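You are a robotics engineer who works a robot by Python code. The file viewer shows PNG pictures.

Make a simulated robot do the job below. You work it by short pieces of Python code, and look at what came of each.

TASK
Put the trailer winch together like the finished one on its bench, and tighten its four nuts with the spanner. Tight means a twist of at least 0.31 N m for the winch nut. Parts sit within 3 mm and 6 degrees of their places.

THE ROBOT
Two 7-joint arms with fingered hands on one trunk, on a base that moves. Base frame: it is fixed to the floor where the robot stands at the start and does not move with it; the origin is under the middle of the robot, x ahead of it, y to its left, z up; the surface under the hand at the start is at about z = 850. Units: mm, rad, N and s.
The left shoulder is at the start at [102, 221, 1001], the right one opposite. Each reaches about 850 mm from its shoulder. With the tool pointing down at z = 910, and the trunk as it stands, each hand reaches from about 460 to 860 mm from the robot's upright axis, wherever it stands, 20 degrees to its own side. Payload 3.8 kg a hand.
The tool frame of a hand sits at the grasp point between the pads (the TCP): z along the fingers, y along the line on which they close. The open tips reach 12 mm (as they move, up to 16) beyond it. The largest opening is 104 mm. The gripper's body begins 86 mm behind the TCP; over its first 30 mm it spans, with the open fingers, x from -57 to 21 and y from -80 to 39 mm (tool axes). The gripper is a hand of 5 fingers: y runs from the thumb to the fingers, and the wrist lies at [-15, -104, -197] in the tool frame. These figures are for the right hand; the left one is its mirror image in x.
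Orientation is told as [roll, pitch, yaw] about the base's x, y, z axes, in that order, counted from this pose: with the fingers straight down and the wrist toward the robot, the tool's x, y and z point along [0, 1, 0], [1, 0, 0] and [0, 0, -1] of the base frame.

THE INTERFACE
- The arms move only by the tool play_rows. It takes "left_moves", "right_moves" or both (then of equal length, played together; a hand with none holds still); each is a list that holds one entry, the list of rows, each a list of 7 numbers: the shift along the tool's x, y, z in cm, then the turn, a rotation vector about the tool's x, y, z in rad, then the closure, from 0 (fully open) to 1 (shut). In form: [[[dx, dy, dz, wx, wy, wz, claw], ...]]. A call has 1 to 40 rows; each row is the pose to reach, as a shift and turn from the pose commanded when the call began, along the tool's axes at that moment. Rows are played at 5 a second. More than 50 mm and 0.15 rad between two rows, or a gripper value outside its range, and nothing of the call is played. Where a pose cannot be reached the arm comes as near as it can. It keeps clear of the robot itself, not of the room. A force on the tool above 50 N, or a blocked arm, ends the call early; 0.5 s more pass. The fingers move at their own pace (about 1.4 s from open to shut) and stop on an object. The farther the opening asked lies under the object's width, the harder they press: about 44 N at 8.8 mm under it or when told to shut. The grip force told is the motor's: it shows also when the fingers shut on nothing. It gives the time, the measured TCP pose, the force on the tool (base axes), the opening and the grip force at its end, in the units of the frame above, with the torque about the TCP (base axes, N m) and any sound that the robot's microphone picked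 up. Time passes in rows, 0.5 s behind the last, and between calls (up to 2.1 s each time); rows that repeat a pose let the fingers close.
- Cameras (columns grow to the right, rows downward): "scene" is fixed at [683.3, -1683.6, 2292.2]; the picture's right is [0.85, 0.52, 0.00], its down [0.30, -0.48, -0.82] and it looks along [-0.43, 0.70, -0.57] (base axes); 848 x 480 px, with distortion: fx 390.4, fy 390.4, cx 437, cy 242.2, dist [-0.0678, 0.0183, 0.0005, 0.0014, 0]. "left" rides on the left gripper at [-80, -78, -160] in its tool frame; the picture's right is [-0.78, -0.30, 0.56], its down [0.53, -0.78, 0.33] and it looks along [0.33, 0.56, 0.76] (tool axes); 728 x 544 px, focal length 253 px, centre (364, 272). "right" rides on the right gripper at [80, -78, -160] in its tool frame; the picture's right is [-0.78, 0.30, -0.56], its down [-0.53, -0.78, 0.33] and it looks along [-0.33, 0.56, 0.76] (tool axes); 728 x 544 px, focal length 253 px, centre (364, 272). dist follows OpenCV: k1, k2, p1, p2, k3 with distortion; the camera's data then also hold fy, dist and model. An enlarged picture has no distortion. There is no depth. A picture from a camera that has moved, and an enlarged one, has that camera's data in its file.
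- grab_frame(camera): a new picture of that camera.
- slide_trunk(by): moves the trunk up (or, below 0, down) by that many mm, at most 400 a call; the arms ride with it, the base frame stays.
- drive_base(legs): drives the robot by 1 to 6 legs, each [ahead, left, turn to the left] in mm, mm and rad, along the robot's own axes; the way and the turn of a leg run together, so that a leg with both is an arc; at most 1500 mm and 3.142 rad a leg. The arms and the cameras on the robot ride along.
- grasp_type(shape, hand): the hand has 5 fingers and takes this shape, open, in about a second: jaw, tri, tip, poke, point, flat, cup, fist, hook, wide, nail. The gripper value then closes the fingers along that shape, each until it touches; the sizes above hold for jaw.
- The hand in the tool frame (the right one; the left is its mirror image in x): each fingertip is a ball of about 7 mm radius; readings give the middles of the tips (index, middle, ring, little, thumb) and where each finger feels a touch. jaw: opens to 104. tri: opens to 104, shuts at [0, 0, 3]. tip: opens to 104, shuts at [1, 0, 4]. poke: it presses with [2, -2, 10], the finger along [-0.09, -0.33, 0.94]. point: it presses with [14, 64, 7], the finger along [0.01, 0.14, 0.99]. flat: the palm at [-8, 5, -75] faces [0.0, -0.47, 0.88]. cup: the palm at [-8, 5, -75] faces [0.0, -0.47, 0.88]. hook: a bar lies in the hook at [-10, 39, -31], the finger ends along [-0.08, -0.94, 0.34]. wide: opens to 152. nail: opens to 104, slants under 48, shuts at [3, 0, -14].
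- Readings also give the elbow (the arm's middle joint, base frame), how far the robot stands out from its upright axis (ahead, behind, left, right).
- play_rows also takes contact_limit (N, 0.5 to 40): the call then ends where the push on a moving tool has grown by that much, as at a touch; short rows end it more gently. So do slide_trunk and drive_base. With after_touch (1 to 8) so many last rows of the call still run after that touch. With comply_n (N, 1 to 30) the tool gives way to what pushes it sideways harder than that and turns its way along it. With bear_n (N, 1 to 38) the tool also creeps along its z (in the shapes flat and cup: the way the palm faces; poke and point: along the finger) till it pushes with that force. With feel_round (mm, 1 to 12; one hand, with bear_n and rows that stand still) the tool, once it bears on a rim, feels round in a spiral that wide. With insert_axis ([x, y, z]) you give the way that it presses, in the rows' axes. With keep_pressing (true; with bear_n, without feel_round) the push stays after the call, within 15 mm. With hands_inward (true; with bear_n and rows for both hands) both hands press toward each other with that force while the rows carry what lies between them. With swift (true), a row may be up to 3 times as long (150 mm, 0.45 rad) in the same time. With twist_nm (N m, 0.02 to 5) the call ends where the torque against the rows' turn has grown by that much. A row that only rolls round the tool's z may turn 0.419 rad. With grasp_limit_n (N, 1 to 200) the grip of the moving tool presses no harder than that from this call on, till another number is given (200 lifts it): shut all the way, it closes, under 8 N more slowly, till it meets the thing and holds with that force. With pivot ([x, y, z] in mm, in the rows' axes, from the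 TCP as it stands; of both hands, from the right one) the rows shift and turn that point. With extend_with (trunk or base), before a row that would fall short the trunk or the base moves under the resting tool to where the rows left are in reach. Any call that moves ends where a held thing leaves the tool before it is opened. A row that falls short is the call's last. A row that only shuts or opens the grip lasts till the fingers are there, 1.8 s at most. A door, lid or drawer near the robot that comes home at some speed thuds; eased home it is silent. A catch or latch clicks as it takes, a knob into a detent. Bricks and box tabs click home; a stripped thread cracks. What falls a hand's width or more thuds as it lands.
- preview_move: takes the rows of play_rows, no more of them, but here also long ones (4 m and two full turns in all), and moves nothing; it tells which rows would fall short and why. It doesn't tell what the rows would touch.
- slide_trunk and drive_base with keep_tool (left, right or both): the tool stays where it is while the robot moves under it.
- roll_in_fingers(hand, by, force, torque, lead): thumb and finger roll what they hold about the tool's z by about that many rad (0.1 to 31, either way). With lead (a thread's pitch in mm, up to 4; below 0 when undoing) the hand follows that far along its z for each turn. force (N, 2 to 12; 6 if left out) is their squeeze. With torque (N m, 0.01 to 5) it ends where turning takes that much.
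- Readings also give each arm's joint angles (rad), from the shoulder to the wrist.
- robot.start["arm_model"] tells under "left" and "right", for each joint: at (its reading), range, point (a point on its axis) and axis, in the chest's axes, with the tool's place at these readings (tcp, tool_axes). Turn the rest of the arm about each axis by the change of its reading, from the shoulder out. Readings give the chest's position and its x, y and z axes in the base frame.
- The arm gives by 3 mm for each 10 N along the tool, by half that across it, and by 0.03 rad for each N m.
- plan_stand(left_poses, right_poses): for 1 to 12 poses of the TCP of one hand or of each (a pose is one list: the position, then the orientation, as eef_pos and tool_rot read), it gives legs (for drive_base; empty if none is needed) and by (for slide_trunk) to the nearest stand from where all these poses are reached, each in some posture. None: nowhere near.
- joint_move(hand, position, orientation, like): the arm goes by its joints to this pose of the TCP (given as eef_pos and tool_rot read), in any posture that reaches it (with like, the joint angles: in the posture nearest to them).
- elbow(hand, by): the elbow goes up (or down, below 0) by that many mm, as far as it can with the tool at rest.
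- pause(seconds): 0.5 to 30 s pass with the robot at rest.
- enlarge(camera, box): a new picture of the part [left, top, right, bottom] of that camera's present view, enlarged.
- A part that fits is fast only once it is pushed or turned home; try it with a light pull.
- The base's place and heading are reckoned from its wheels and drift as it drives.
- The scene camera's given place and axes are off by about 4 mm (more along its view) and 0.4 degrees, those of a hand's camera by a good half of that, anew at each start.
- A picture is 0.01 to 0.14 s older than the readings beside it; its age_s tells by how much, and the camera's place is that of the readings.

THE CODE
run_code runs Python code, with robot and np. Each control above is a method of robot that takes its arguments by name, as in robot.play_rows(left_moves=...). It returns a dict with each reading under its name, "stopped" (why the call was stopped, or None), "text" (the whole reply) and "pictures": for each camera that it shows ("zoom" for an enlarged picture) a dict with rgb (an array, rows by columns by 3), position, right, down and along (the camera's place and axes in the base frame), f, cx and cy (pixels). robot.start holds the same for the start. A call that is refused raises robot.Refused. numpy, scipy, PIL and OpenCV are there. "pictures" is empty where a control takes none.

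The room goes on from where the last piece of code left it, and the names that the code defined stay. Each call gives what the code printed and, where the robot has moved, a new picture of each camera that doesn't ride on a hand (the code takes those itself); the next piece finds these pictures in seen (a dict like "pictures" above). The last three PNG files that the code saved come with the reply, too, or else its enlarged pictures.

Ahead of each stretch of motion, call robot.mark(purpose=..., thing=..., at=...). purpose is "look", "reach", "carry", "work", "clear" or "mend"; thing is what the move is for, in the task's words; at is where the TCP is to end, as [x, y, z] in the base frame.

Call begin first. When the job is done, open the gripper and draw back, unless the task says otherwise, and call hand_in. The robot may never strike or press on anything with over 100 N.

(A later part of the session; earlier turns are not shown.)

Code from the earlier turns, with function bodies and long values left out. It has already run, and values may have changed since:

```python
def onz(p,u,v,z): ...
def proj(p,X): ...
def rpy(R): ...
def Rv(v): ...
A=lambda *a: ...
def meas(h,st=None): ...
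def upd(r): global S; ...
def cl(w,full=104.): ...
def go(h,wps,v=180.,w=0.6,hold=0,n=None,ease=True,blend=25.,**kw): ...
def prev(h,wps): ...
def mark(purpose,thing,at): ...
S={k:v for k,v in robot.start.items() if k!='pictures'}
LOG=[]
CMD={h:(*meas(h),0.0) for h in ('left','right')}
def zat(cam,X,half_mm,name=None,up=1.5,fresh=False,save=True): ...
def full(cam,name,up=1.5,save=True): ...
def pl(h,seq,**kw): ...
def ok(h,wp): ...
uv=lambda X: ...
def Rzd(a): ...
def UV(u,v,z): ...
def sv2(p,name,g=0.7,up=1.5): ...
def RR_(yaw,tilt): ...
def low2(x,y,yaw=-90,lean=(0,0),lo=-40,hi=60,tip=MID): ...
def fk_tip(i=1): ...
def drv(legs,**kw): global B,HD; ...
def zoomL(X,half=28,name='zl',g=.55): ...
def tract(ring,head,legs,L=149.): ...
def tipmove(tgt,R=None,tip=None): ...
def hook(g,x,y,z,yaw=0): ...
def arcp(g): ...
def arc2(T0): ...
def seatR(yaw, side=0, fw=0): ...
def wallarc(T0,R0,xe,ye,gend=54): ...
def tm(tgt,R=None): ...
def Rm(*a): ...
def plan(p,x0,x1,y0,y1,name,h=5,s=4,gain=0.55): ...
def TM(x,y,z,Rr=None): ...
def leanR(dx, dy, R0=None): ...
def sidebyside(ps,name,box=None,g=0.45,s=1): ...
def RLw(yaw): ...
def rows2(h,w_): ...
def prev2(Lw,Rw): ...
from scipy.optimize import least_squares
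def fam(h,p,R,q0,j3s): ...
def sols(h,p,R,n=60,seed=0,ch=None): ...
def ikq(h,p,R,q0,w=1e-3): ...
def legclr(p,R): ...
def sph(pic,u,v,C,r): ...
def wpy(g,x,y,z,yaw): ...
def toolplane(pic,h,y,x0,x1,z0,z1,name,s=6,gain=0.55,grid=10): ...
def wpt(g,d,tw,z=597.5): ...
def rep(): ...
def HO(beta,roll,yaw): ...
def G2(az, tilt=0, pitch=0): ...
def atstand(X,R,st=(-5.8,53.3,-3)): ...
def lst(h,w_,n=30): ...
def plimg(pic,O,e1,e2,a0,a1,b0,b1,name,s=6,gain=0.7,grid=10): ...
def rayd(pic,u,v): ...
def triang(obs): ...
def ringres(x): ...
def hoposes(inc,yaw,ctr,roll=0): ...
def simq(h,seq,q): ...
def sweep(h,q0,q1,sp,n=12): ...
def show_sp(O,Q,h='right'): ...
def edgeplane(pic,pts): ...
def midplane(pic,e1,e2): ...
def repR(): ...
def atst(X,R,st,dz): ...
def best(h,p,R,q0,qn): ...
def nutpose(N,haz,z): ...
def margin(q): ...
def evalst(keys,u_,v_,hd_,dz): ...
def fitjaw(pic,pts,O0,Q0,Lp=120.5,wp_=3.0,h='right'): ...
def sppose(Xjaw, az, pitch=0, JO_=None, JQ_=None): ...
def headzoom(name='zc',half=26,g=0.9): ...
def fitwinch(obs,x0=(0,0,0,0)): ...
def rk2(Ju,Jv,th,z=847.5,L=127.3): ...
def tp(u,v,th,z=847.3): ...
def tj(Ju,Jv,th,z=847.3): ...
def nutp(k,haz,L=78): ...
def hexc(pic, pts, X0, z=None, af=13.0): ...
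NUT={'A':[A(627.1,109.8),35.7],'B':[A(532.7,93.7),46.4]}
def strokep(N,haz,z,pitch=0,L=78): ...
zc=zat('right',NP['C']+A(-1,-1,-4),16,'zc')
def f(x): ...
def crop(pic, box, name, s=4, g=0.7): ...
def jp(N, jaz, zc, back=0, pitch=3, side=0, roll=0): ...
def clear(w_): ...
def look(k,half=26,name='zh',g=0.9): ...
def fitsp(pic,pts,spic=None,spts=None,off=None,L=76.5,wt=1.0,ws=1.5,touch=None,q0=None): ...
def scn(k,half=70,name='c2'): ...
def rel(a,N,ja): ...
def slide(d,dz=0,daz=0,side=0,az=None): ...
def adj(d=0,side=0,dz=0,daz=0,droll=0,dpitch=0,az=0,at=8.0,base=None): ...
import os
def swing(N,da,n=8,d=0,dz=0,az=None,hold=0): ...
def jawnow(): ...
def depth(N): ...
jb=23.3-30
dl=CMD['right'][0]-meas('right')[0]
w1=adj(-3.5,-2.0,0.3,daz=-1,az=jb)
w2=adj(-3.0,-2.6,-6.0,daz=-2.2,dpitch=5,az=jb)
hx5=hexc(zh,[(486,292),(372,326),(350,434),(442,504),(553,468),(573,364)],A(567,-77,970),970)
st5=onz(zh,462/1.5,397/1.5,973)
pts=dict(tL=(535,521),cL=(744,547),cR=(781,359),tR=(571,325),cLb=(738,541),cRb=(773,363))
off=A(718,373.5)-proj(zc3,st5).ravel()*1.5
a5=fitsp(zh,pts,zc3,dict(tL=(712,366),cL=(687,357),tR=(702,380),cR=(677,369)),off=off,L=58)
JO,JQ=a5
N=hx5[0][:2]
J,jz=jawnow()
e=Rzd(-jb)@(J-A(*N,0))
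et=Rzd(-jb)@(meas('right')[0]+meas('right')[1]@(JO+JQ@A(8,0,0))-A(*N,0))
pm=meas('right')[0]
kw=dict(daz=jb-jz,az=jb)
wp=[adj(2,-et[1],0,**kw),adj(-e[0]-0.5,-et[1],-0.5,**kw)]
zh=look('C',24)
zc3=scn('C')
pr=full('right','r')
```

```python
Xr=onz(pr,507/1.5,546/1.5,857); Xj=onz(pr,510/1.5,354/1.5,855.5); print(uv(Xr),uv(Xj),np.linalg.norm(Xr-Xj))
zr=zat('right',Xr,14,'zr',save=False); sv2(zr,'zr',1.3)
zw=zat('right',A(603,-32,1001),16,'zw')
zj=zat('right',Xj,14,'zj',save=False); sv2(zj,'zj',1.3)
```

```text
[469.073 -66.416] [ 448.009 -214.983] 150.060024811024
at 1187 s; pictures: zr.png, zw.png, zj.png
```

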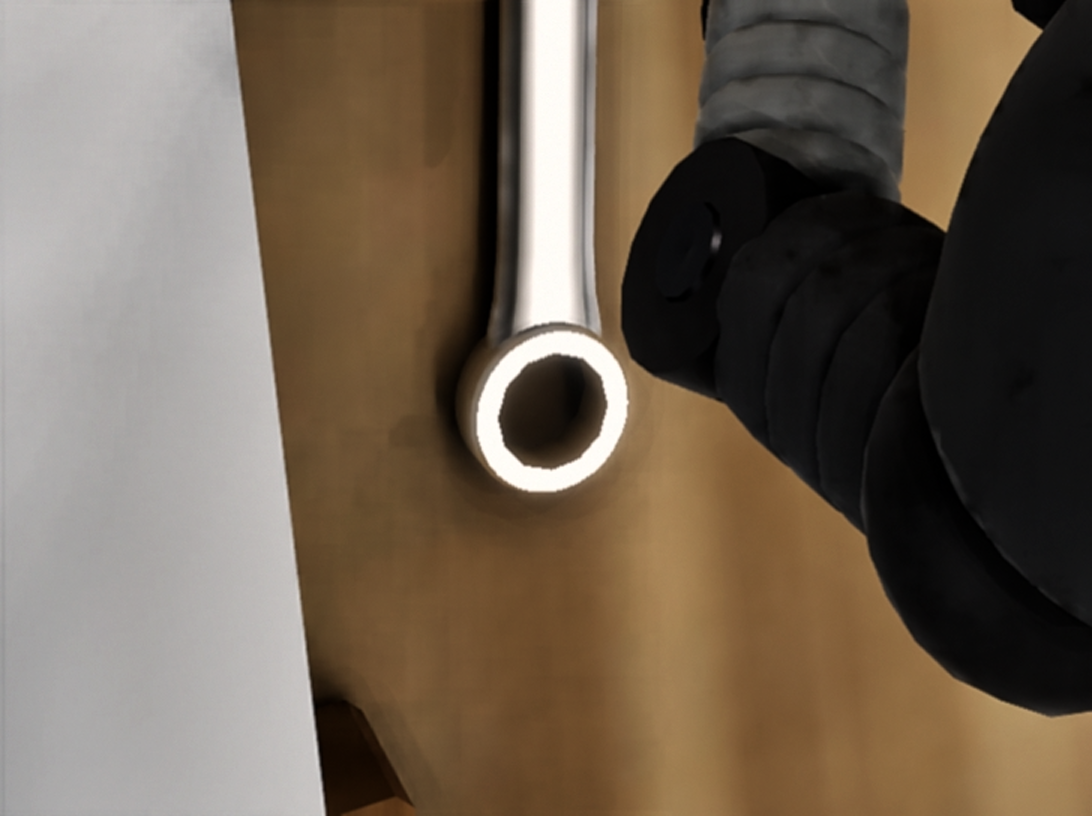

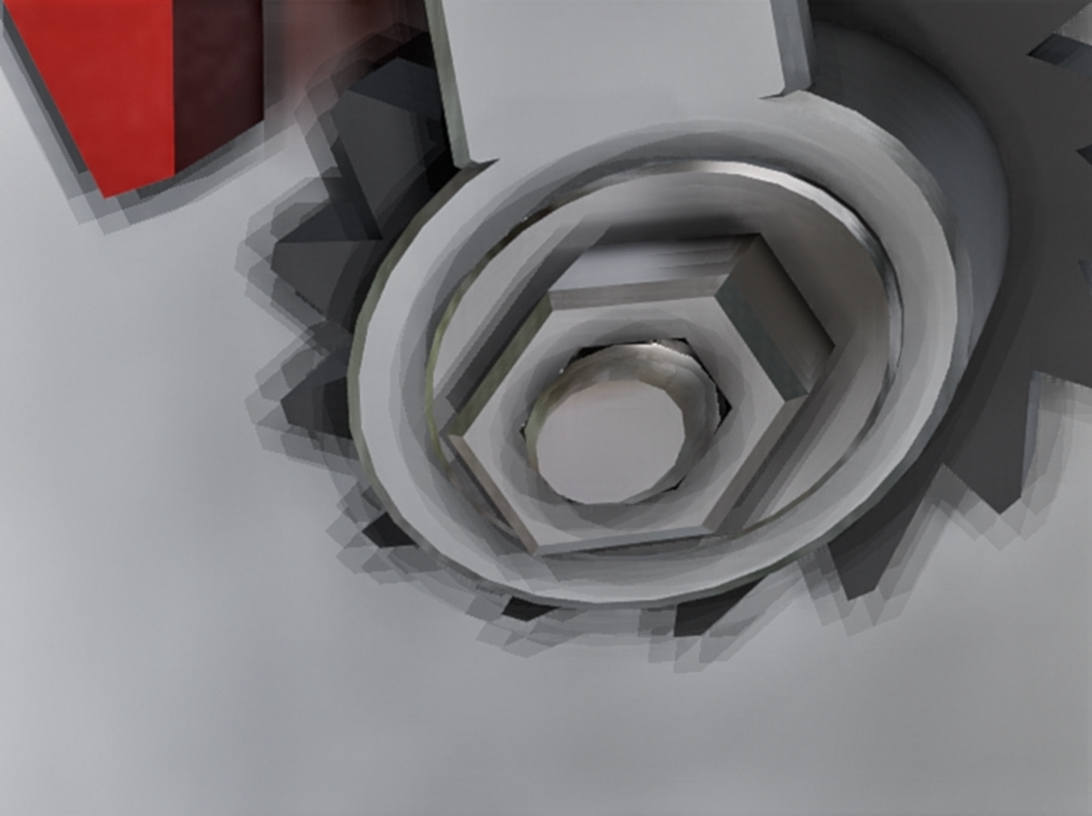

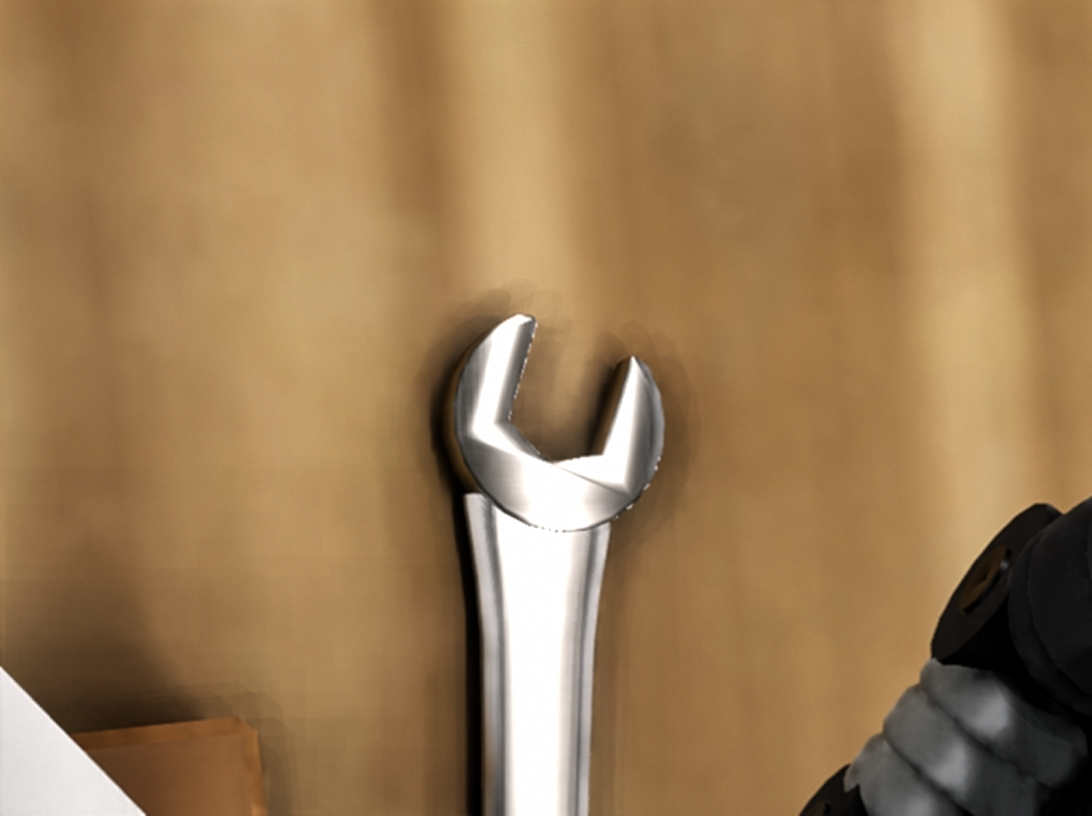

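```python
sh=(Xr-Xj); sh[2]=0; sh/=np.linalg.norm(sh); print('shank az to ring',np.degrees(np.arctan2(sh[1],sh[0])))
Xr=onz(zr,552/1.5,411/1.5,858)
plimg(zr,Xr,sh,np.cross(A(0,0,1),sh),-14,14,-14,14,'c1',s=32,gain=0.8,grid=2)
hW=hexc(zw,[(552,290),(727,277),(808,397),(713,535),(536,556),(441,432)],A(603,-32,1002)); print(hW,hexc(zw,[(552,290),(727,277),(808,397),(713,535),(536,556),(441,432)],A(603,-32,1002),1002),onz(zw,610/1.5,442/1.5,1005))
e=[onz(pr,u/1.5,v/1.5,993) for u,v in [(181,235),(230,525),(240,225),(288,515)]]
print('crank az',[np.degrees(np.arctan2(*(e[i]-e[i+1])[1::-1])).round(1) for i in (0,2)])
print(sorted(os.listdir('pics'))[-5:],len(os.listdir('pics')))
```

```text
shank az to ring 91.93018467363487
(array([ 600.518,  -31.152, 1000.213]), np.float64(0.5401007668763453), np.float64(5.0)) (array([ 600.14 ,  -31.777, 1002.   ]), np.float64(0.5400602003683104), np.float64(5.8)) [ 600.316  -31.578 1005.   ]
crank az [np.float64(-78.7), np.float64(-78.6)]
['997_zoom.png', '998_zoom.json', '998_zoom.png', '999_zoom.json', '999_zoom.png'] 3112
at 1187 s; pictures: c1.png
```

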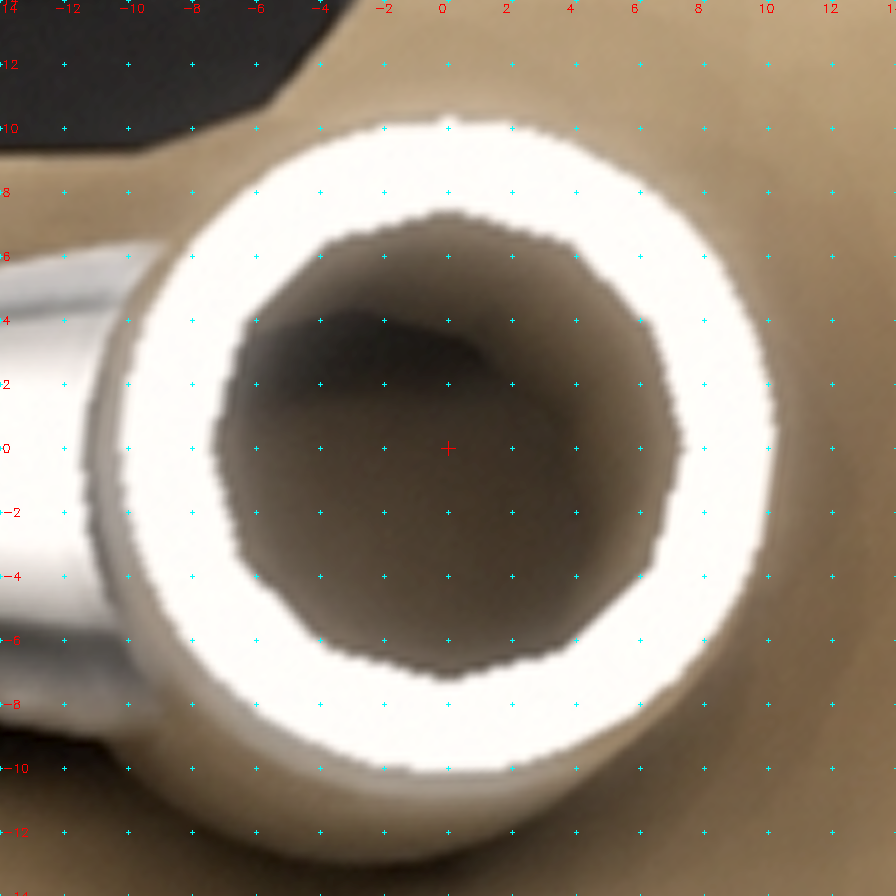

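```python
for i,r_ in enumerate(LOG):
    if 'fingers rolled' in r_ or (0<i<len(LOG)-1 and 'fingers rolled' in LOG[i+1]):
        for h in ('left','right'):
            if r_[h+'_shape'] in ('tip','nail') and 930<r_[h+'_eef_pos'][2]<1010 and r_[h+'_gripper_width']<24:
                t=r_.get(h+'_touch'); ft=r_[h+'_fingertips']
                Rr=rpy(r_[h+'_tool_rot']) if False else None
                print(i,r_['time'],h,r_[h+'_shape'],r_[h+'_eef_pos'],r_[h+'_tool_rot'],'w',r_[h+'_gripper_width'],'F',r_[h+'_gripper_force'],[ft[0],ft[4]],[t[0],t[4]] if t else None,r_.get('fingers rolled'),r_.get('strokes'),(r_['stopped'] or '')[:90],r_['robot x, y, heading'])
```

```text
112 345.1 right nail [575.3, -82.7, 960.4] [0.001, -0.002, -0.135] w 13.8 F 6.2 [[2.9, 13.3, -13.2], [3.2, -15.8, -14.6]] [[4.2, 9.9, -7.1], [3.0, -10.8, -6.8]] None None stopped in row 3 (right hand): the force on the tool changed by as much as was asked; the  [4.2, 2.3, -0.001]
113 404.4 right nail [576.3, -81.3, 957.7] [0.001, -0.001, -0.133] w 22.5 F 0.2 [[3.1, 18.6, -14.0], [4.2, -18.4, -14.9]] None 20.036 30  [4.2, 2.3, -0.001]
114 423.6 right nail [574.8, -81.8, 956.4] [0.0, -0.001, -0.134] w 18.4 F 0.0 [[7.4, 16.1, -13.3], [-0.9, -15.6, -16.5]] None 4.049 8  [4.2, 2.3, -0.001]
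131 463.7 right nail [543.5, 95.9, 960.1] [0.001, 0.001, 1.486] w 14.4 F 4.7 [[3.9, 13.9, -13.7], [3.5, -15.8, -13.6]] [[0.9, 8.5, -7.8], [1.0, -11.1, -6.9]] None None stopped in row 8 (right hand): the force on the tool changed by as much as was asked; the  [4.2, 2.3, -0.001]
132 523.0 right nail [542.0, 96.3, 956.5] [0.001, -0.001, 1.487] w 22.4 F 0.1 [[1.5, 19.0, -14.7], [3.0, -18.7, -15.1]] None 18.047 30  [4.2, 2.3, -0.001]
133 539.9 right nail [542.1, 96.4, 958.9] [0.002, 0.001, 1.484] w 16.6 F 0.0 [[7.6, 14.5, -14.5], [-1.7, -16.6, -16.8]] None 3.962 7  [4.2, 2.3, -0.001]
154 600.2 right nail [638.4, 110.7, 959.2] [-0.003, 0.002, 0.608] w 15.5 F 3.0 [[3.7, 14.0, -14.3], [2.5, -15.3, -15.3]] [[2.9, 9.9, -7.2], [3.9, -10.6, -7.8]] None None stopped in row 8 (right hand): the force on the tool changed by as much as was asked; the  [117.4, -52.8, -0.005]
155 659.5 right nail [637.7, 109.3, 955.6] [-0.003, 0.002, 0.608] w 23.2 F 0.0 [[3.4, 19.2, -13.5], [4.2, -19.4, -14.7]] None 19.373 30  [117.5, -52.7, -0.005]
172 717.0 right nail [612.2, -35.0, 991.2] [0.002, -0.005, 0.259] w 14.6 F 3.1 [[2.1, 14.4, -14.4], [1.8, -16.2, -14.9]] [[3.9, 10.6, -7.8], [4.2, -11.3, -8.6]] None None stopped in row 8 (right hand): the force on the tool changed by as much as was asked; the  [161.7, -118.9, 0.339]
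173 762.7 right nail [611.6, -34.6, 988.1] [0.002, -0.003, 0.259] w 22.4 F 0.1 [[3.2, 18.8, -13.1], [3.3, -19.2, -15.4]] None 14.591 23 the twist at the wrist rose to the torque asked for [161.7, -118.9, 0.339]
at 1187 s; pictures: none, as the robot has not moved
```

```python
for i in (113,114,132,133,155,173):
    t=LOG[i]['text']; print(i,[l for l in t.split('\n') if not l.startswith(('left','right_','right j','trunk','robot','stands','chest','time'))], LOG[i]['right_wrist_torque'],LOG[i]['right_wrist_force'])
for i in range(155,160): print(i,LOG[i]['time'],LOG[i]['right_eef_pos'],LOG[i]['right_gripper_width'],LOG[i]['right_shape'])
```

```text
113 ['fingers rolled: 20.036', 'strokes: 30'] [-0.01, 0.02, -0.03] [0.1, -0.1, 0.0]
114 ['fingers rolled: 4.049', 'strokes: 8'] [0.02, 0.02, -0.01] [-0.1, 0.5, -0.4]
132 ['fingers rolled: 18.047', 'strokes: 30'] [-0.03, 0.0, 0.01] [-0.2, 0.3, 0.6]
133 ['fingers rolled: 3.962', 'strokes: 7'] [-0.05, -0.02, 0.04] [0.5, -0.5, 0.2]
155 ['fingers rolled: 19.373', 'strokes: 30'] [0.0, -0.02, 0.0] [-1.2, 0.7, 0.1]
173 ['fingers rolled: 14.591', 'strokes: 23', 'stopped: the twist at the wrist rose to the torque asked for'] [0.02, 0.01, -0.05] [-1.0, 0.5, 0.8]
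155 659.5 [637.7, 109.3, 955.6] 23.2 nail
156 663.3 [660.4, -399.7, 944.2] 0.0 nail
157 664.2 [660.5, -399.3, 944.2] 94.0 tri
158 667.4 [788.3, -264.3, 943.1] 97.8 tri
159 678.6 [783.9, -296.8, 865.6] 30.6 tri
at 1187 s; pictures: none, as the robot has not moved
```

```python
crop(zc,(330,330,830,720),'c1',s=2.2,g=0.6)
# top view (last zh): flange radius, cover corner relative to the axis
axT=onz(zh,482/1.5,388/1.5,973); print(axT)
hx=hexc(zh,[(502,283),(389,318),(370,425),(462,493),(570,455),(588,350)],A(567,-77,970),970); print(hx)
for z in (961.5,962.5):
    P=np.array([onz(zh,u/1.5,v/1.5,z) for u,v in [(470,240),(560,268),(620,340),(629,385),(600,465),(540,513),(470,528),(385,500),(335,445),(321,385),(345,305),(400,257)]])
    s=least_squares(lambda x:np.hypot(P[:,0]-x[0],P[:,1]-x[1])-x[2],[567,-77,11]); print(z,s.x)
c1_=onz(zh,533/1.5,114/1.5,961)-A(*s.x[:2],0); c2_=onz(zh,817/1.5,404/1.5,961)-A(*s.x[:2],0); print(c1_,c2_)
```

```text
[565.648 -77.059 973.   ]
(array([565.59 , -77.055, 970.   ]), np.float64(23.320579669361265), np.float64(2.4))
961.5 [565.566 -77.144  10.37 ]
962.5 [565.598 -77.161  10.313]
[ -2.646 -19.963 961.   ] [-24.374   0.546 961.   ]
at 1187 s; pictures: c1.png
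```

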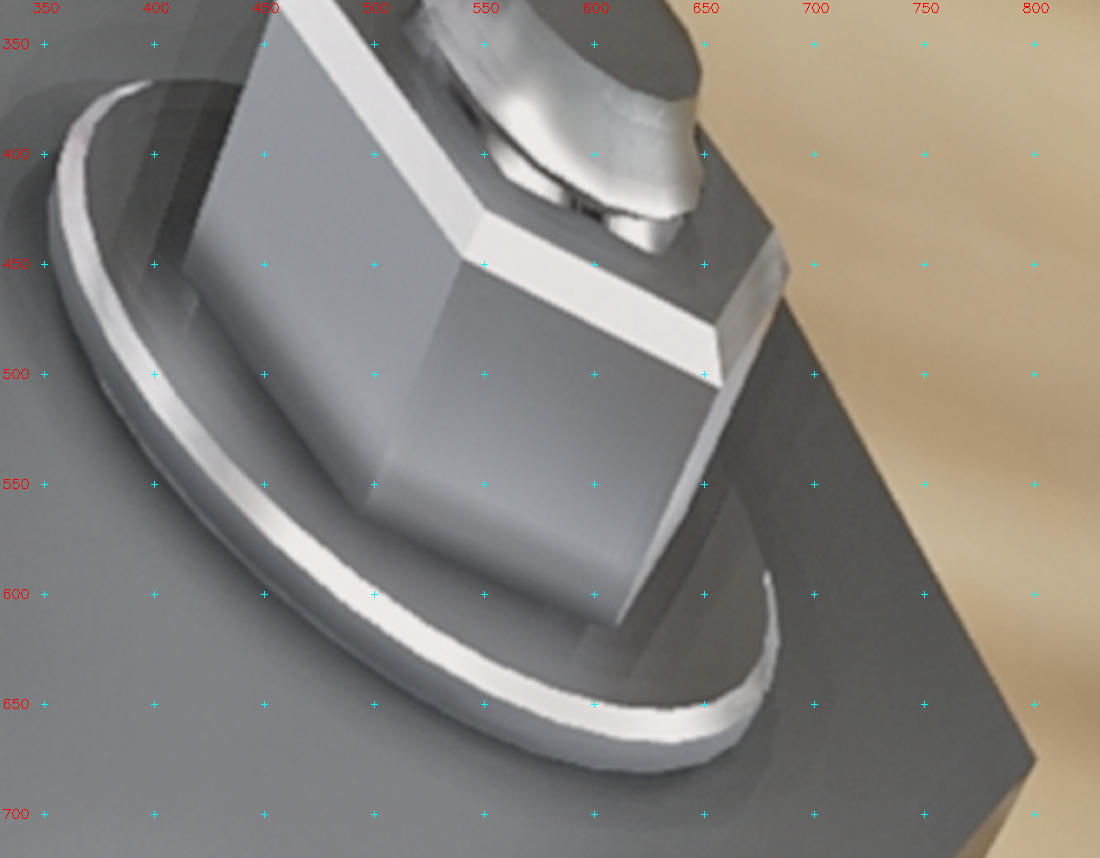

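```python
bot=[(354,460),(379,510),(420,568),(470,616),(530,655),(580,675),(625,681),(660,673)]
top=[(369,420),(385,470),(430,535),(490,590),(560,635),(630,653),(665,644)]
hexp=[(495,281),(456,331),(540,447),(658,505),(689,455)]
def f(x):
    cx,cy,zb_,zt_,zc_,Rt=x; e=[]
    for pts_,z,R_ in ((bot,zb_,10.33),(top,zt_,Rt)):
        P=np.array([onz(zc,u/1.5,v/1.5,z) for u,v in pts_]); e+=list((np.hypot(P[:,0]-cx,P[:,1]-cy)-R_)*8)
    e+=list(proj(zc,A(cx-2.65,cy-19.96,zc_)).ravel()*1.5-A(800,675))
    a_=np.radians(23.3)+np.arange(6)*np.pi/3
    q=proj(zc,np.stack([cx+7.505*np.cos(a_),cy+7.505*np.sin(a_),zt_+0*a_],-1))*1.5
    for p_ in [(415,452),(497,560),(612,614)]: e+=list((q-A(*p_))[np.argmin(np.hypot(*(q-A(*p_)).T))])
    return np.array(e)
s=least_squares(f,[569.8,-79,962,963.4,961,9.8]); print(s.x,s.fun.round(1))
```

```text
[569.353 -78.792 961.662 963.637 961.66   10.345] [ 1.2 -0.9  0.6  1.3  0.1 -1.2 -1.6  0.5 -1.5  0.1  1.6  1.   1.4 -0.8 -1.8 -0.6 -0.3 -0.5 -0.9 -0.5  1.7 -1.1  0.7]
at 1187 s; pictures: none, as the robot has not moved
```

```python
p0,R0,c0=CMD['right']
def over(N,az,z,w_): 
    R_=G2(az,90); T=A(N[0],N[1],0)-R_@A(3.3,-1.0,0); T[2]=z; return (T,R_,cl(w_))
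wp=[(A(497,-30,985),G2(-5,90),cl(12)),over(NUT['B'][0],46.4,976,24)]
mark('look','nut',wp[-1][0])
if ok('right',wp):
    r=go('right',wp,v=110,w=0.7,blend=25); print(meas('right')[0]); repR()
zB=zat('right',A(*NUT['B'][0],972),24,'zB')
```

```text
[531.2  91.5 974.9]
None w 23.0 F 0.1 [[3.1, 19.6, -13.9], [3.2, -19.1, -15.2]] no touch False [-1.0, 0.7, 0.3] [0.01, -0.04, 0.02]
at 1190 s; pictures: scene, zB.png
```

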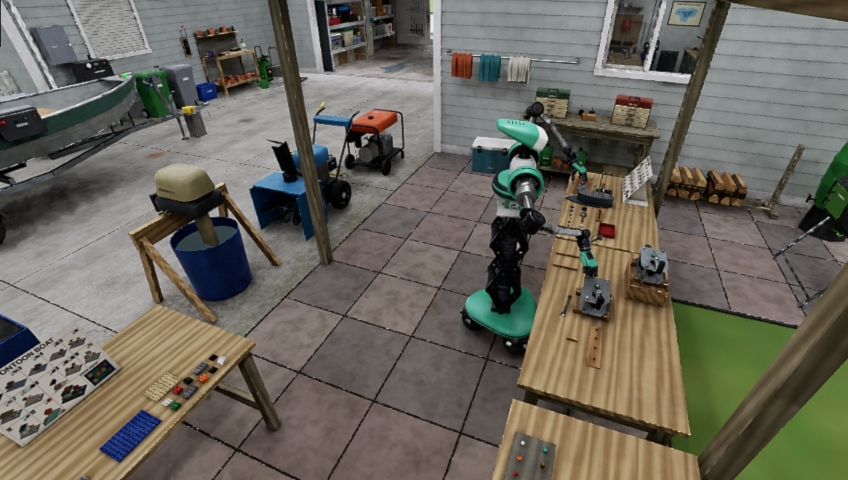

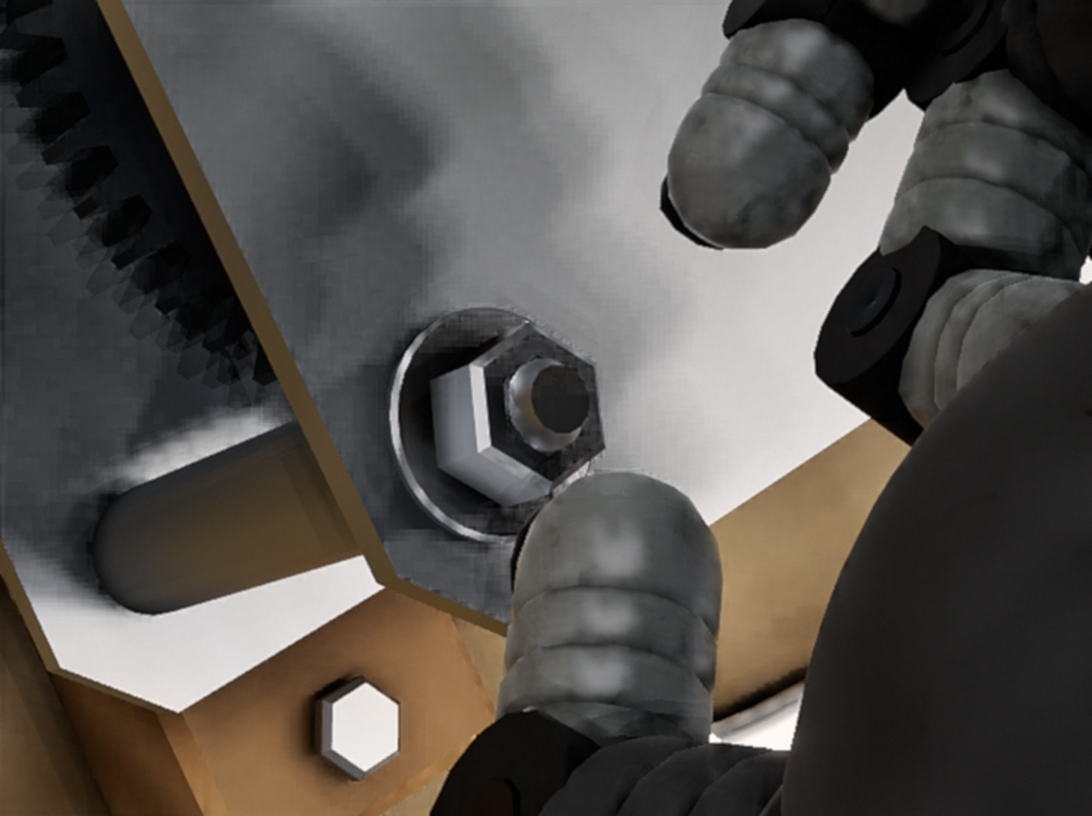

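```python
p,R=meas('right')[:2]
stB=onz(zB,560/1.5,397/1.5,973); hB=hexc(zB,[(530,321),(471,363),(477,453),(553,490),(605,447),(596,364)],A(533,94,970),970); print(stB,hB,R.T@(stB-p))
NB=hB[0][:2]-(R@A(1.3,0,0))[:2]+(CMD['right'][0]-p)[:2]
mark('look','nut',over(NB,46.4,957.5,20)[0])
res=[]
w_=over(NB,46.4,957.5,20)
if ok('right',[w_]):
    r=go('right',[w_],v=30,contact_limit=3); print(r['stopped'],meas('right')[0])
    p1,R1,_=CMD['right']
    r=pl('right',[(p1,R1,1.0)]*2,grasp_limit_n=5); repR()
    r=upd(robot.pause(seconds=0.6)); repR()
z1=zat('right',A(*NUT['B'][0],970),20,'z1')
```

```text
[532.946  94.363 973.   ] (array([532.826,  94.676, 970.   ]), np.float64(46.163632221090324), np.float64(3.9)) [ 3.286 -0.707  1.887]
None [530.3  88.9 958.1]
None w 10.4 F 2.5 [[3.5, 11.8, -13.4], [1.6, -13.5, -14.8]] [[5.0, 5.6, -11.4], None, None, None, [5.1, -8.8, -11.8]] False [-1.2, -0.1, 0.0] [-0.01, -0.02, 0.02]
None w 10.4 F 3.3 [[3.5, 11.8, -13.4], [1.6, -13.5, -14.8]] [[4.9, 5.7, -12.5], None, None, None, [4.7, -9.4, -11.8]] False [-1.0, -1.0, 0.3] [0.02, -0.04, 0.01]
at 1194 s; pictures: scene, z1.png
```

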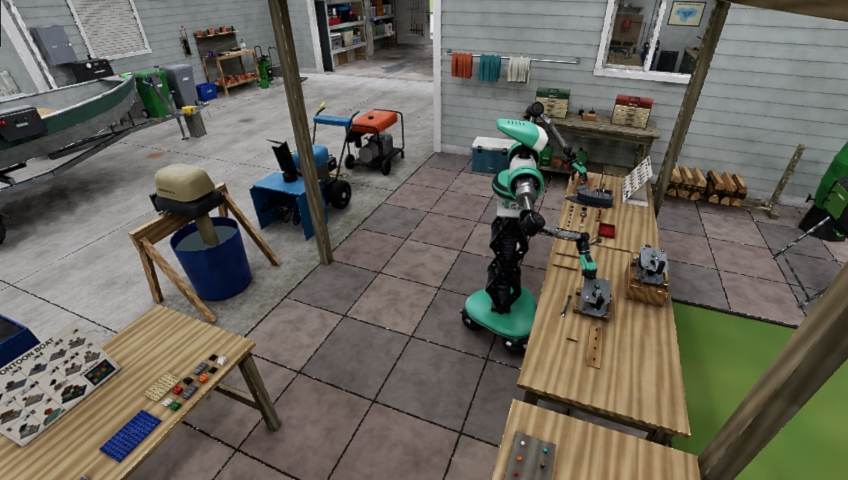

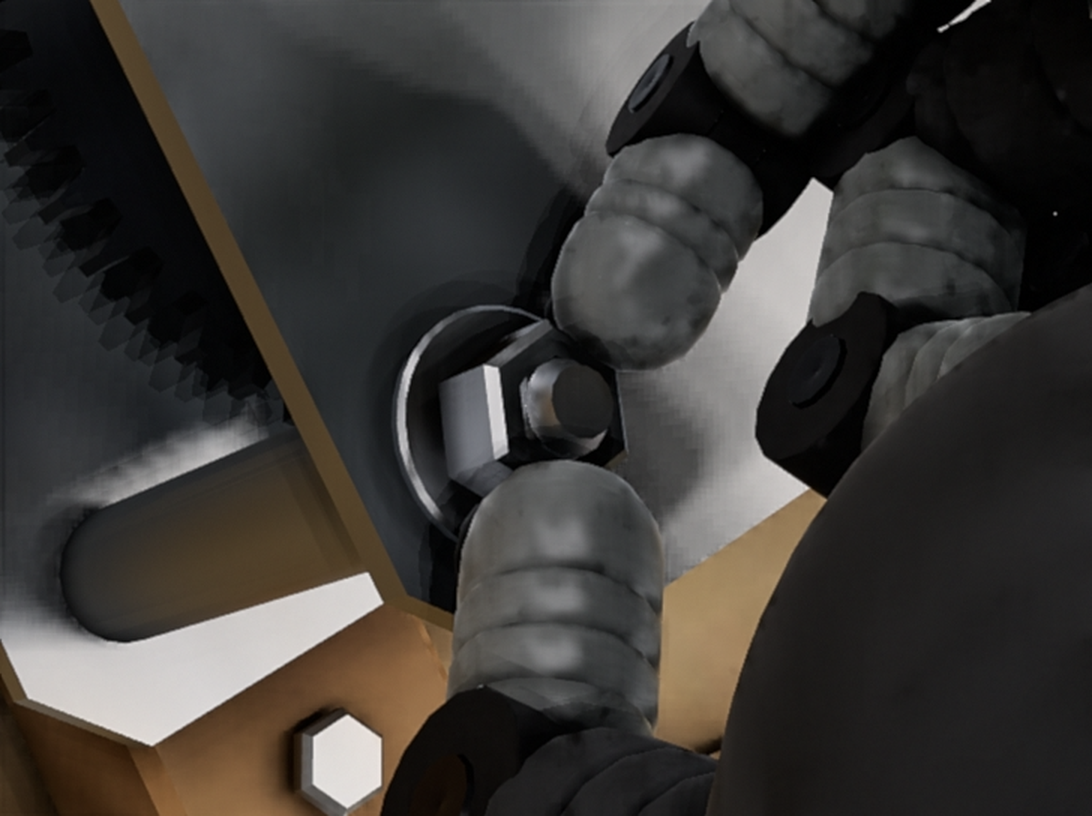

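```python
p,R=meas('right')[:2]; p1,R1,_=CMD['right']
NBc=(p1+R1@A(4.9,-1.6,0))[:2]
def over2(N,az,z,w_): 
    R_=G2(az,90); T=A(N[0],N[1],0)-R_@A(2.8,-1.2,0); T[2]=z; return (T,R_,cl(w_))
seq=[(p1,R1,cl(21))]+[over2(NBc,a_,957.5,21) for a_ in (39,31.5,24,16.4)]
mark('look','nut',seq[-1][0])
if ok('right',seq):
    r=pl('right',seq); print(r['stopped'],meas('right')[0])
    p1,R1,_=CMD['right']
    r=pl('right',[(p1,R1,1.0)]*2,grasp_limit_n=5); repR()
    r=upd(robot.pause(seconds=0.6)); repR()
z1=zat('right',A(*NUT['B'][0],970),20,'z1')
```

```text
None [530.   92.3 958.4]
None w 8.8 F 4.8 [[2.9, 10.8, -13.8], [1.7, -13.4, -14.7]] [[0.8, 5.0, -11.1], None, None, None, [2.5, -7.9, -13.3]] False [0.1, -0.4, 0.3] [0.01, 0.01, 0.0]
None w 8.8 F 4.8 [[2.9, 10.8, -13.8], [1.7, -13.4, -14.7]] [[1.2, 5.0, -11.7], None, None, None, [1.5, -8.2, -12.5]] False [-0.1, -1.1, 0.9] [-0.01, -0.05, 0.0]
at 1198 s; pictures: scene, z1.png
```

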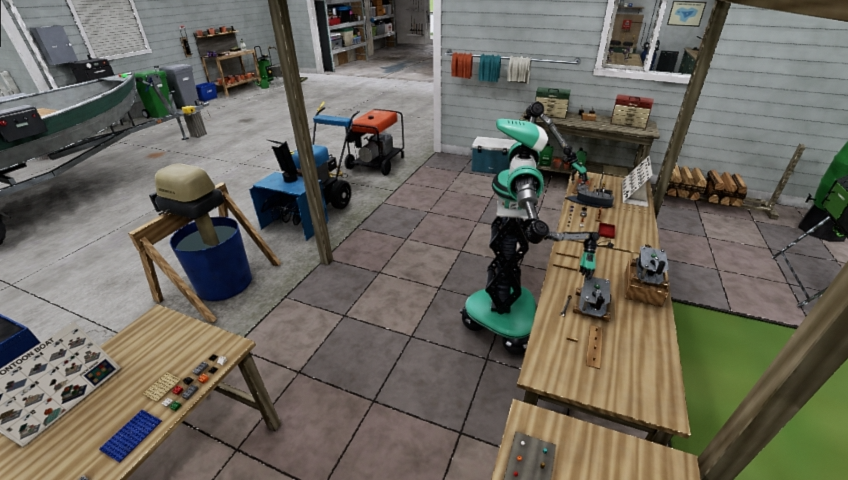

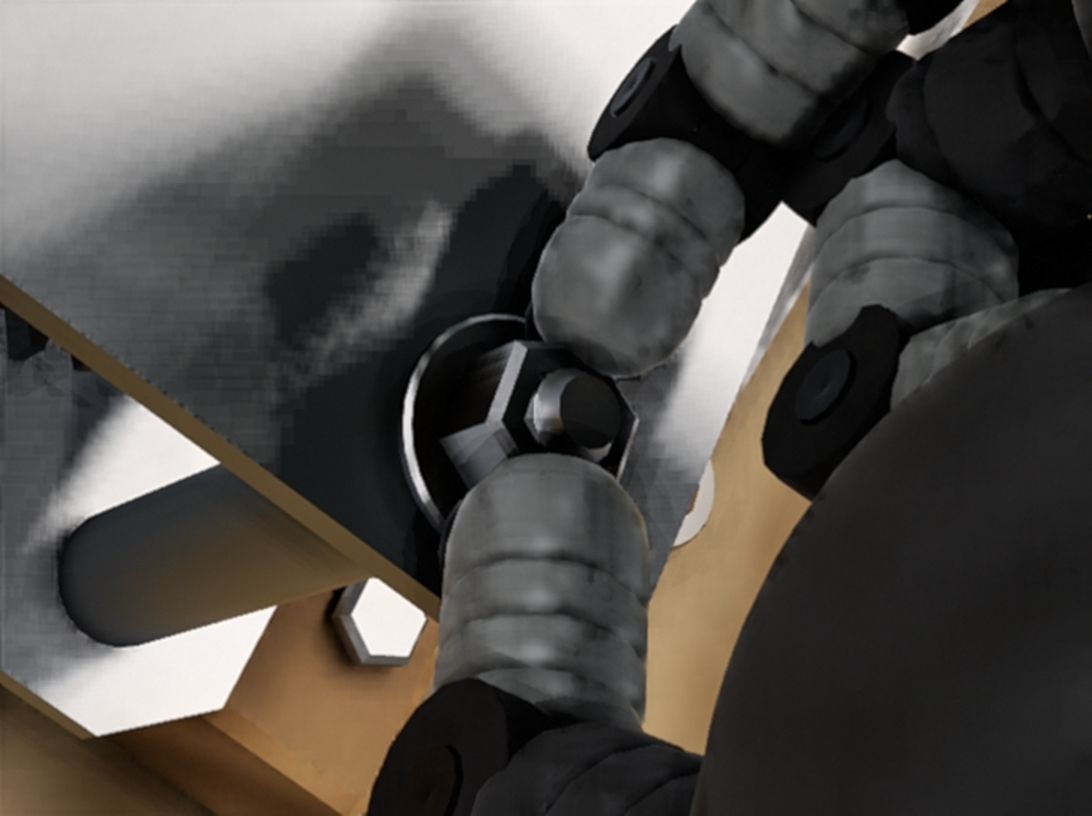

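```python
FELT={'A':35.7-30,'B':46.3-30,'C':23.3-30,'W':0.5+30}
NUT['W']=[A(600.3,-31.6),0.5]
for r_ in LOG:
    if r_.get('right_shape')=='nail' and r_['right_gripper_width']>40: print(r_['right_gripper_width'],r_['right_fingertips'])
p0,R0,c0=CMD['right']
print(uv(Xr),uv(Xj))
Rk=Rzd(75)@Rv(A(np.radians(8),0,0))@G2(0,90); print(Rk.round(2))
IT=A(6,59,3)
def tipat(X,R_,c=0.0): return (np.array(X,float)-R_@IT,R_,c)
wp=[(p0+A(0,0,3),R0,cl(22)),(p0+A(-4,0,25),R0,cl(26)),(UV(455,-30,975),G2(50,90),cl(70)),tipat(A(Xr[0]-8,Xr[1],915),Rk),tipat(A(Xr[0],Xr[1],885),Rk)]
print(prev('right',wp).split('\n')[0]); print([uv(w_[0]) for w_ in wp])
```

```text
91.9 [[-0.4, 57.9, 3.2], [-8.9, -3.8, -41.9], [-24.4, -6.5, -55.5], [-36.8, -8.5, -62.5], [-0.3, -58.9, 0.9]]
59.3 [[0.0, 36.4, -4.6], [-9.1, -3.3, -47.2], [-24.8, -6.8, -55.3], [-36.5, -7.8, -61.7], [0.4, -36.1, -5.7]]
59.3 [[0.6, 36.0, -6.3], [-9.1, -3.3, -47.2], [-24.8, -6.8, -55.3], [-36.5, -7.8, -61.7], [0.4, -36.1, -5.7]]
58.8 [[0.2, 37.0, -7.0], [-9.1, -3.3, -47.2], [-24.8, -6.8, -55.3], [-36.5, -7.8, -61.7], [-1.4, -37.1, -6.6]]
58.5 [[0.2, 37.0, -7.0], [-9.1, -3.3, -47.2], [-24.8, -6.8, -55.3], [-36.5, -7.8, -61.7], [1.3, -39.1, -7.3]]
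58.9 [[0.2, 37.0, -7.0], [-9.1, -3.3, -47.2], [-24.8, -6.8, -55.3], [-36.5, -7.8, -61.7], [0.3, -37.1, -5.9]]
58.9 [[0.2, 37.0, -7.0], [-9.1, -3.3, -47.2], [-24.8, -6.8, -55.3], [-36.5, -7.8, -61.7], [-0.3, -36.7, -5.6]]
58.9 [[0.6, 37.1, -5.2], [-9.1, -3.3, -47.2], [-24.8, -6.8, -55.3], [-36.5, -7.8, -61.7], [0.3, -37.4, -6.9]]
58.9 [[0.4, 36.8, -5.9], [-9.1, -3.3, -47.2], [-24.8, -6.8, -55.3], [-36.5, -7.8, -61.7], [0.1, -38.8, -6.3]]
59.3 [[0.4, 36.8, -5.9], [-9.1, -3.3, -47.2], [-24.8, -6.8, -55.3], [-36.5, -7.8, -61.7], [0.2, -38.2, -5.5]]
91.3 [[0.6, 58.0, 2.3], [-9.9, -3.3, -44.5], [-24.7, -7.3, -55.0], [-35.7, -7.8, -61.9], [0.2, -58.9, 2.8]]
44.2 [[1.5, 28.9, -14.8], [-8.8, -4.2, -47.6], [-24.1, -6.3, -54.9], [-36.4, -7.7, -62.2], [0.6, -29.9, -14.9]]
96.6 [[1.1, 58.5, 1.8], [-8.9, -3.8, -44.0], [-24.8, -7.0, -56.4], [-37.3, -7.2, -61.6], [-0.6, -57.9, 2.4]]
43.5 [[1.3, 28.7, -13.4], [-7.6, -4.7, -47.9], [-24.5, -7.2, -54.8], [-36.5, -8.4, -61.8], [0.1, -29.8, -15.5]]
41.6 [[1.4, 28.3, -14.3], [-7.6, -4.7, -47.9], [-24.5, -7.2, -54.8], [-36.5, -8.4, -61.8], [1.7, -28.7, -14.0]]
41.6 [[1.4, 28.3, -14.3], [-7.6, -4.7, -47.9], [-24.5, -7.2, -54.8], [-36.5, -8.4, -61.8], [1.7, -28.7, -14.0]]
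[469.191 -66.393] [ 448.009 -214.983]
[[ 0.26  0.96 -0.13]
 [ 0.97 -0.26  0.04]
 [ 0.   -0.14 -0.99]]
every row is in reach
[array([538.205,  -0.989]), array([534.266,  -0.294]), array([455., -30.]), array([406.203, -45.927]), array([414.082, -47.316])]
at 1198 s; pictures: scene
```

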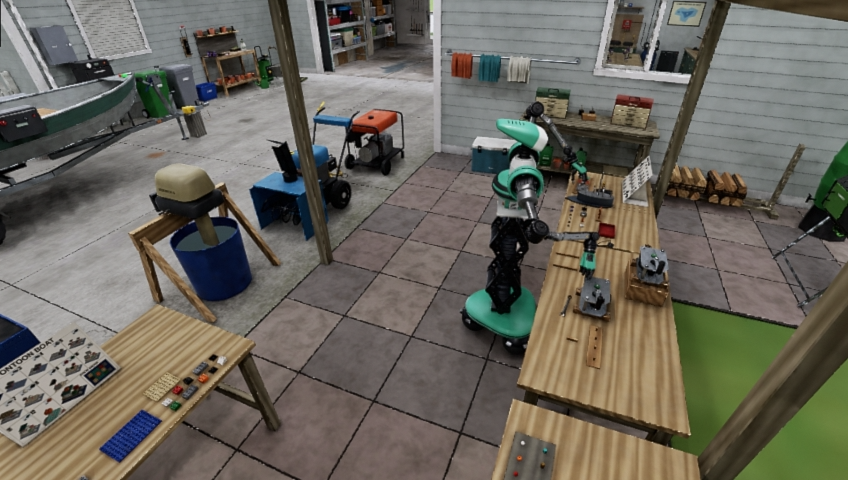

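```python
IT=A(0.3,37,-6); c60=cl(60)
def RK(az,t=10): return Rzd(az)@Rv(A(np.radians(t),0,0))@G2(0,90)
wp=[(p0+A(0,0,4),R0,cl(22)),(p0+A(-6,0,24),R0,cl(26)),(UV(460,-25,975),G2(42,90),cl(50)),tipat(A(Xr[0]-6,Xr[1],910),RK(65),c60),tipat(A(Xr[0],Xr[1],878),RK(65),c60)]
mark('mend','spanner',wp[-1][0])
if ok('right',wp):
    r=pl('right',[(p0,R0,cl(22))])
    r=go('right',wp[1:],v=120,w=0.7,blend=20,grasp_limit_n=6.5); print(meas('right')[0]); repR()
zr=zat('right',Xr+A(0,0,6),30,'zr')
```

```text
[438.9  30.8 878.7]
None w 59.7 F 0.0 [[-0.1, 37.1, -4.8], [0.2, -37.7, -6.4]] no touch False [-0.1, 0.9, -0.5] [0.02, 0.0, -0.02]
at 1203 s; pictures: scene, zr.png
```

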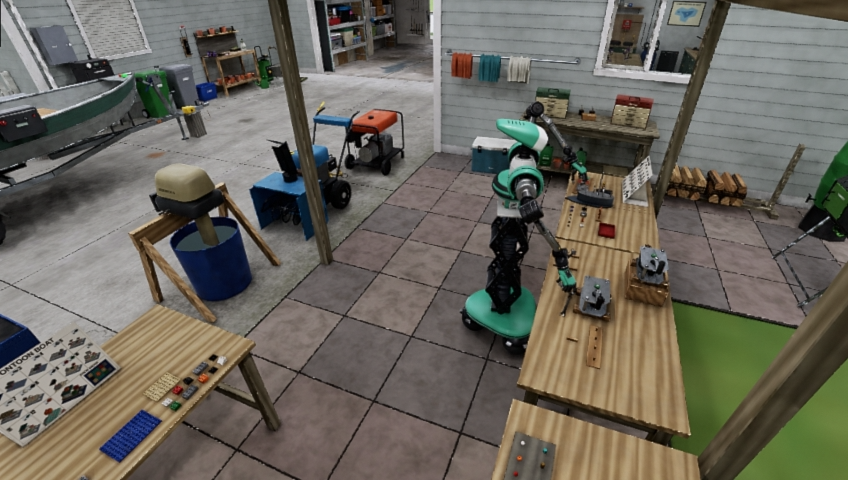

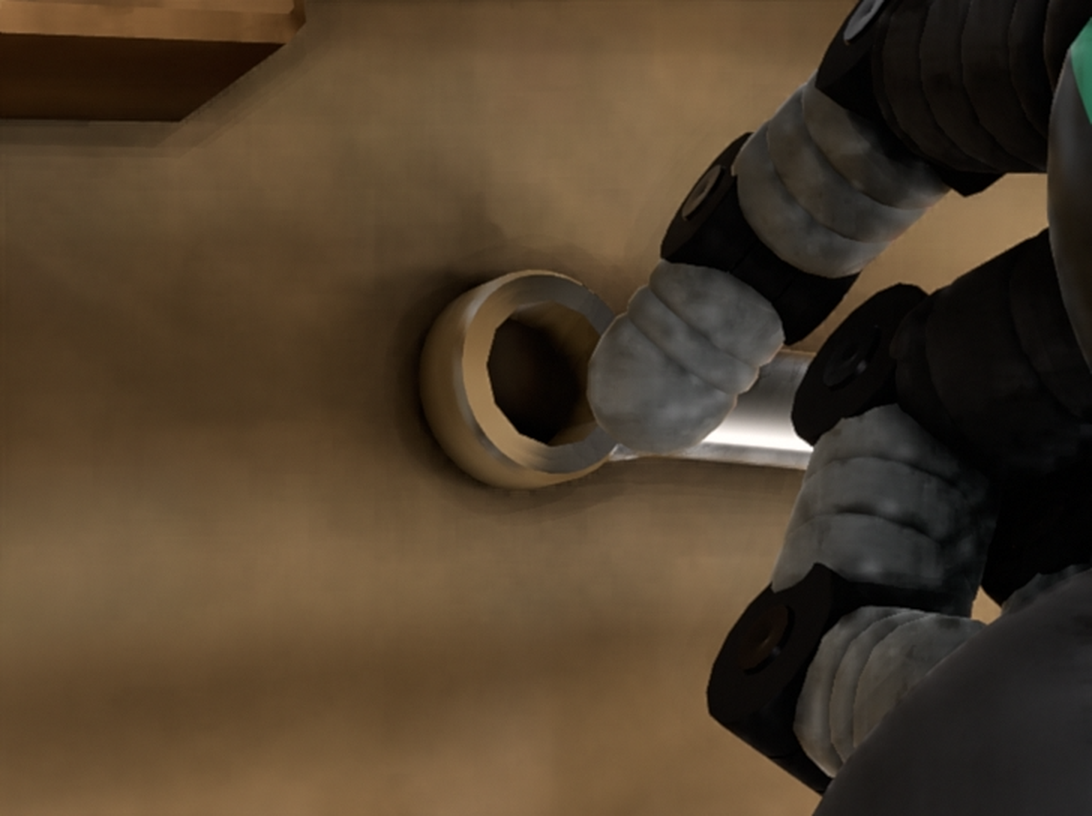

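```python
p,R=meas('right')[:2]; IT=A(*S['right_fingertips'][0]); tip=p+R@IT
Xr2=onz(zr,552/1.5,372/1.5,858); tv=onz(zr,657/1.5,385/1.5,tip[2]); print(Xr2,tip,tv)
d=Xr2-0.5*(tv+tip); d[2]=0; print(d)
p0,R0,c0=CMD['right']; tg=p0+d; tg[2]+=856.5-tip[2]
mark('mend','spanner',tg)
if np.linalg.norm(d)<7 and ok('right',[(tg,R0,c0)]):
    r=go('right',[(p0+d+A(0,0,-9),R0,c0),(tg,R0,c0)],v=22,ease=False,blend=3,contact_limit=2); repR()
    p,R=meas('right')[:2]; print('tip',p+R@A(*S['right_fingertips'][0]))
zr=zat('right',Xr+A(0,0,3),30,'zr')
```

```text
[477.516  13.967 858.   ] [472.722  14.901 877.042] [472.907  13.668 877.042]
[ 4.702 -0.318  0.   ]
stopped in row 5 (right hand): the force on the tool changed by as much as was asked; the commanded pose now lies on the row's line, as far along as the tool got w 59.8 F 0.1 [[-0.1, 37.1, -4.8], [0.2, -37.7, -6.4]] [[2.5, 43.3, -0.5], None, None, None, None] False [-0.8, -0.1, 1.0] [-0.01, 0.03, 0.03]
tip [476.175  15.589 864.254]
at 1204 s; pictures: scene, zr.png
```

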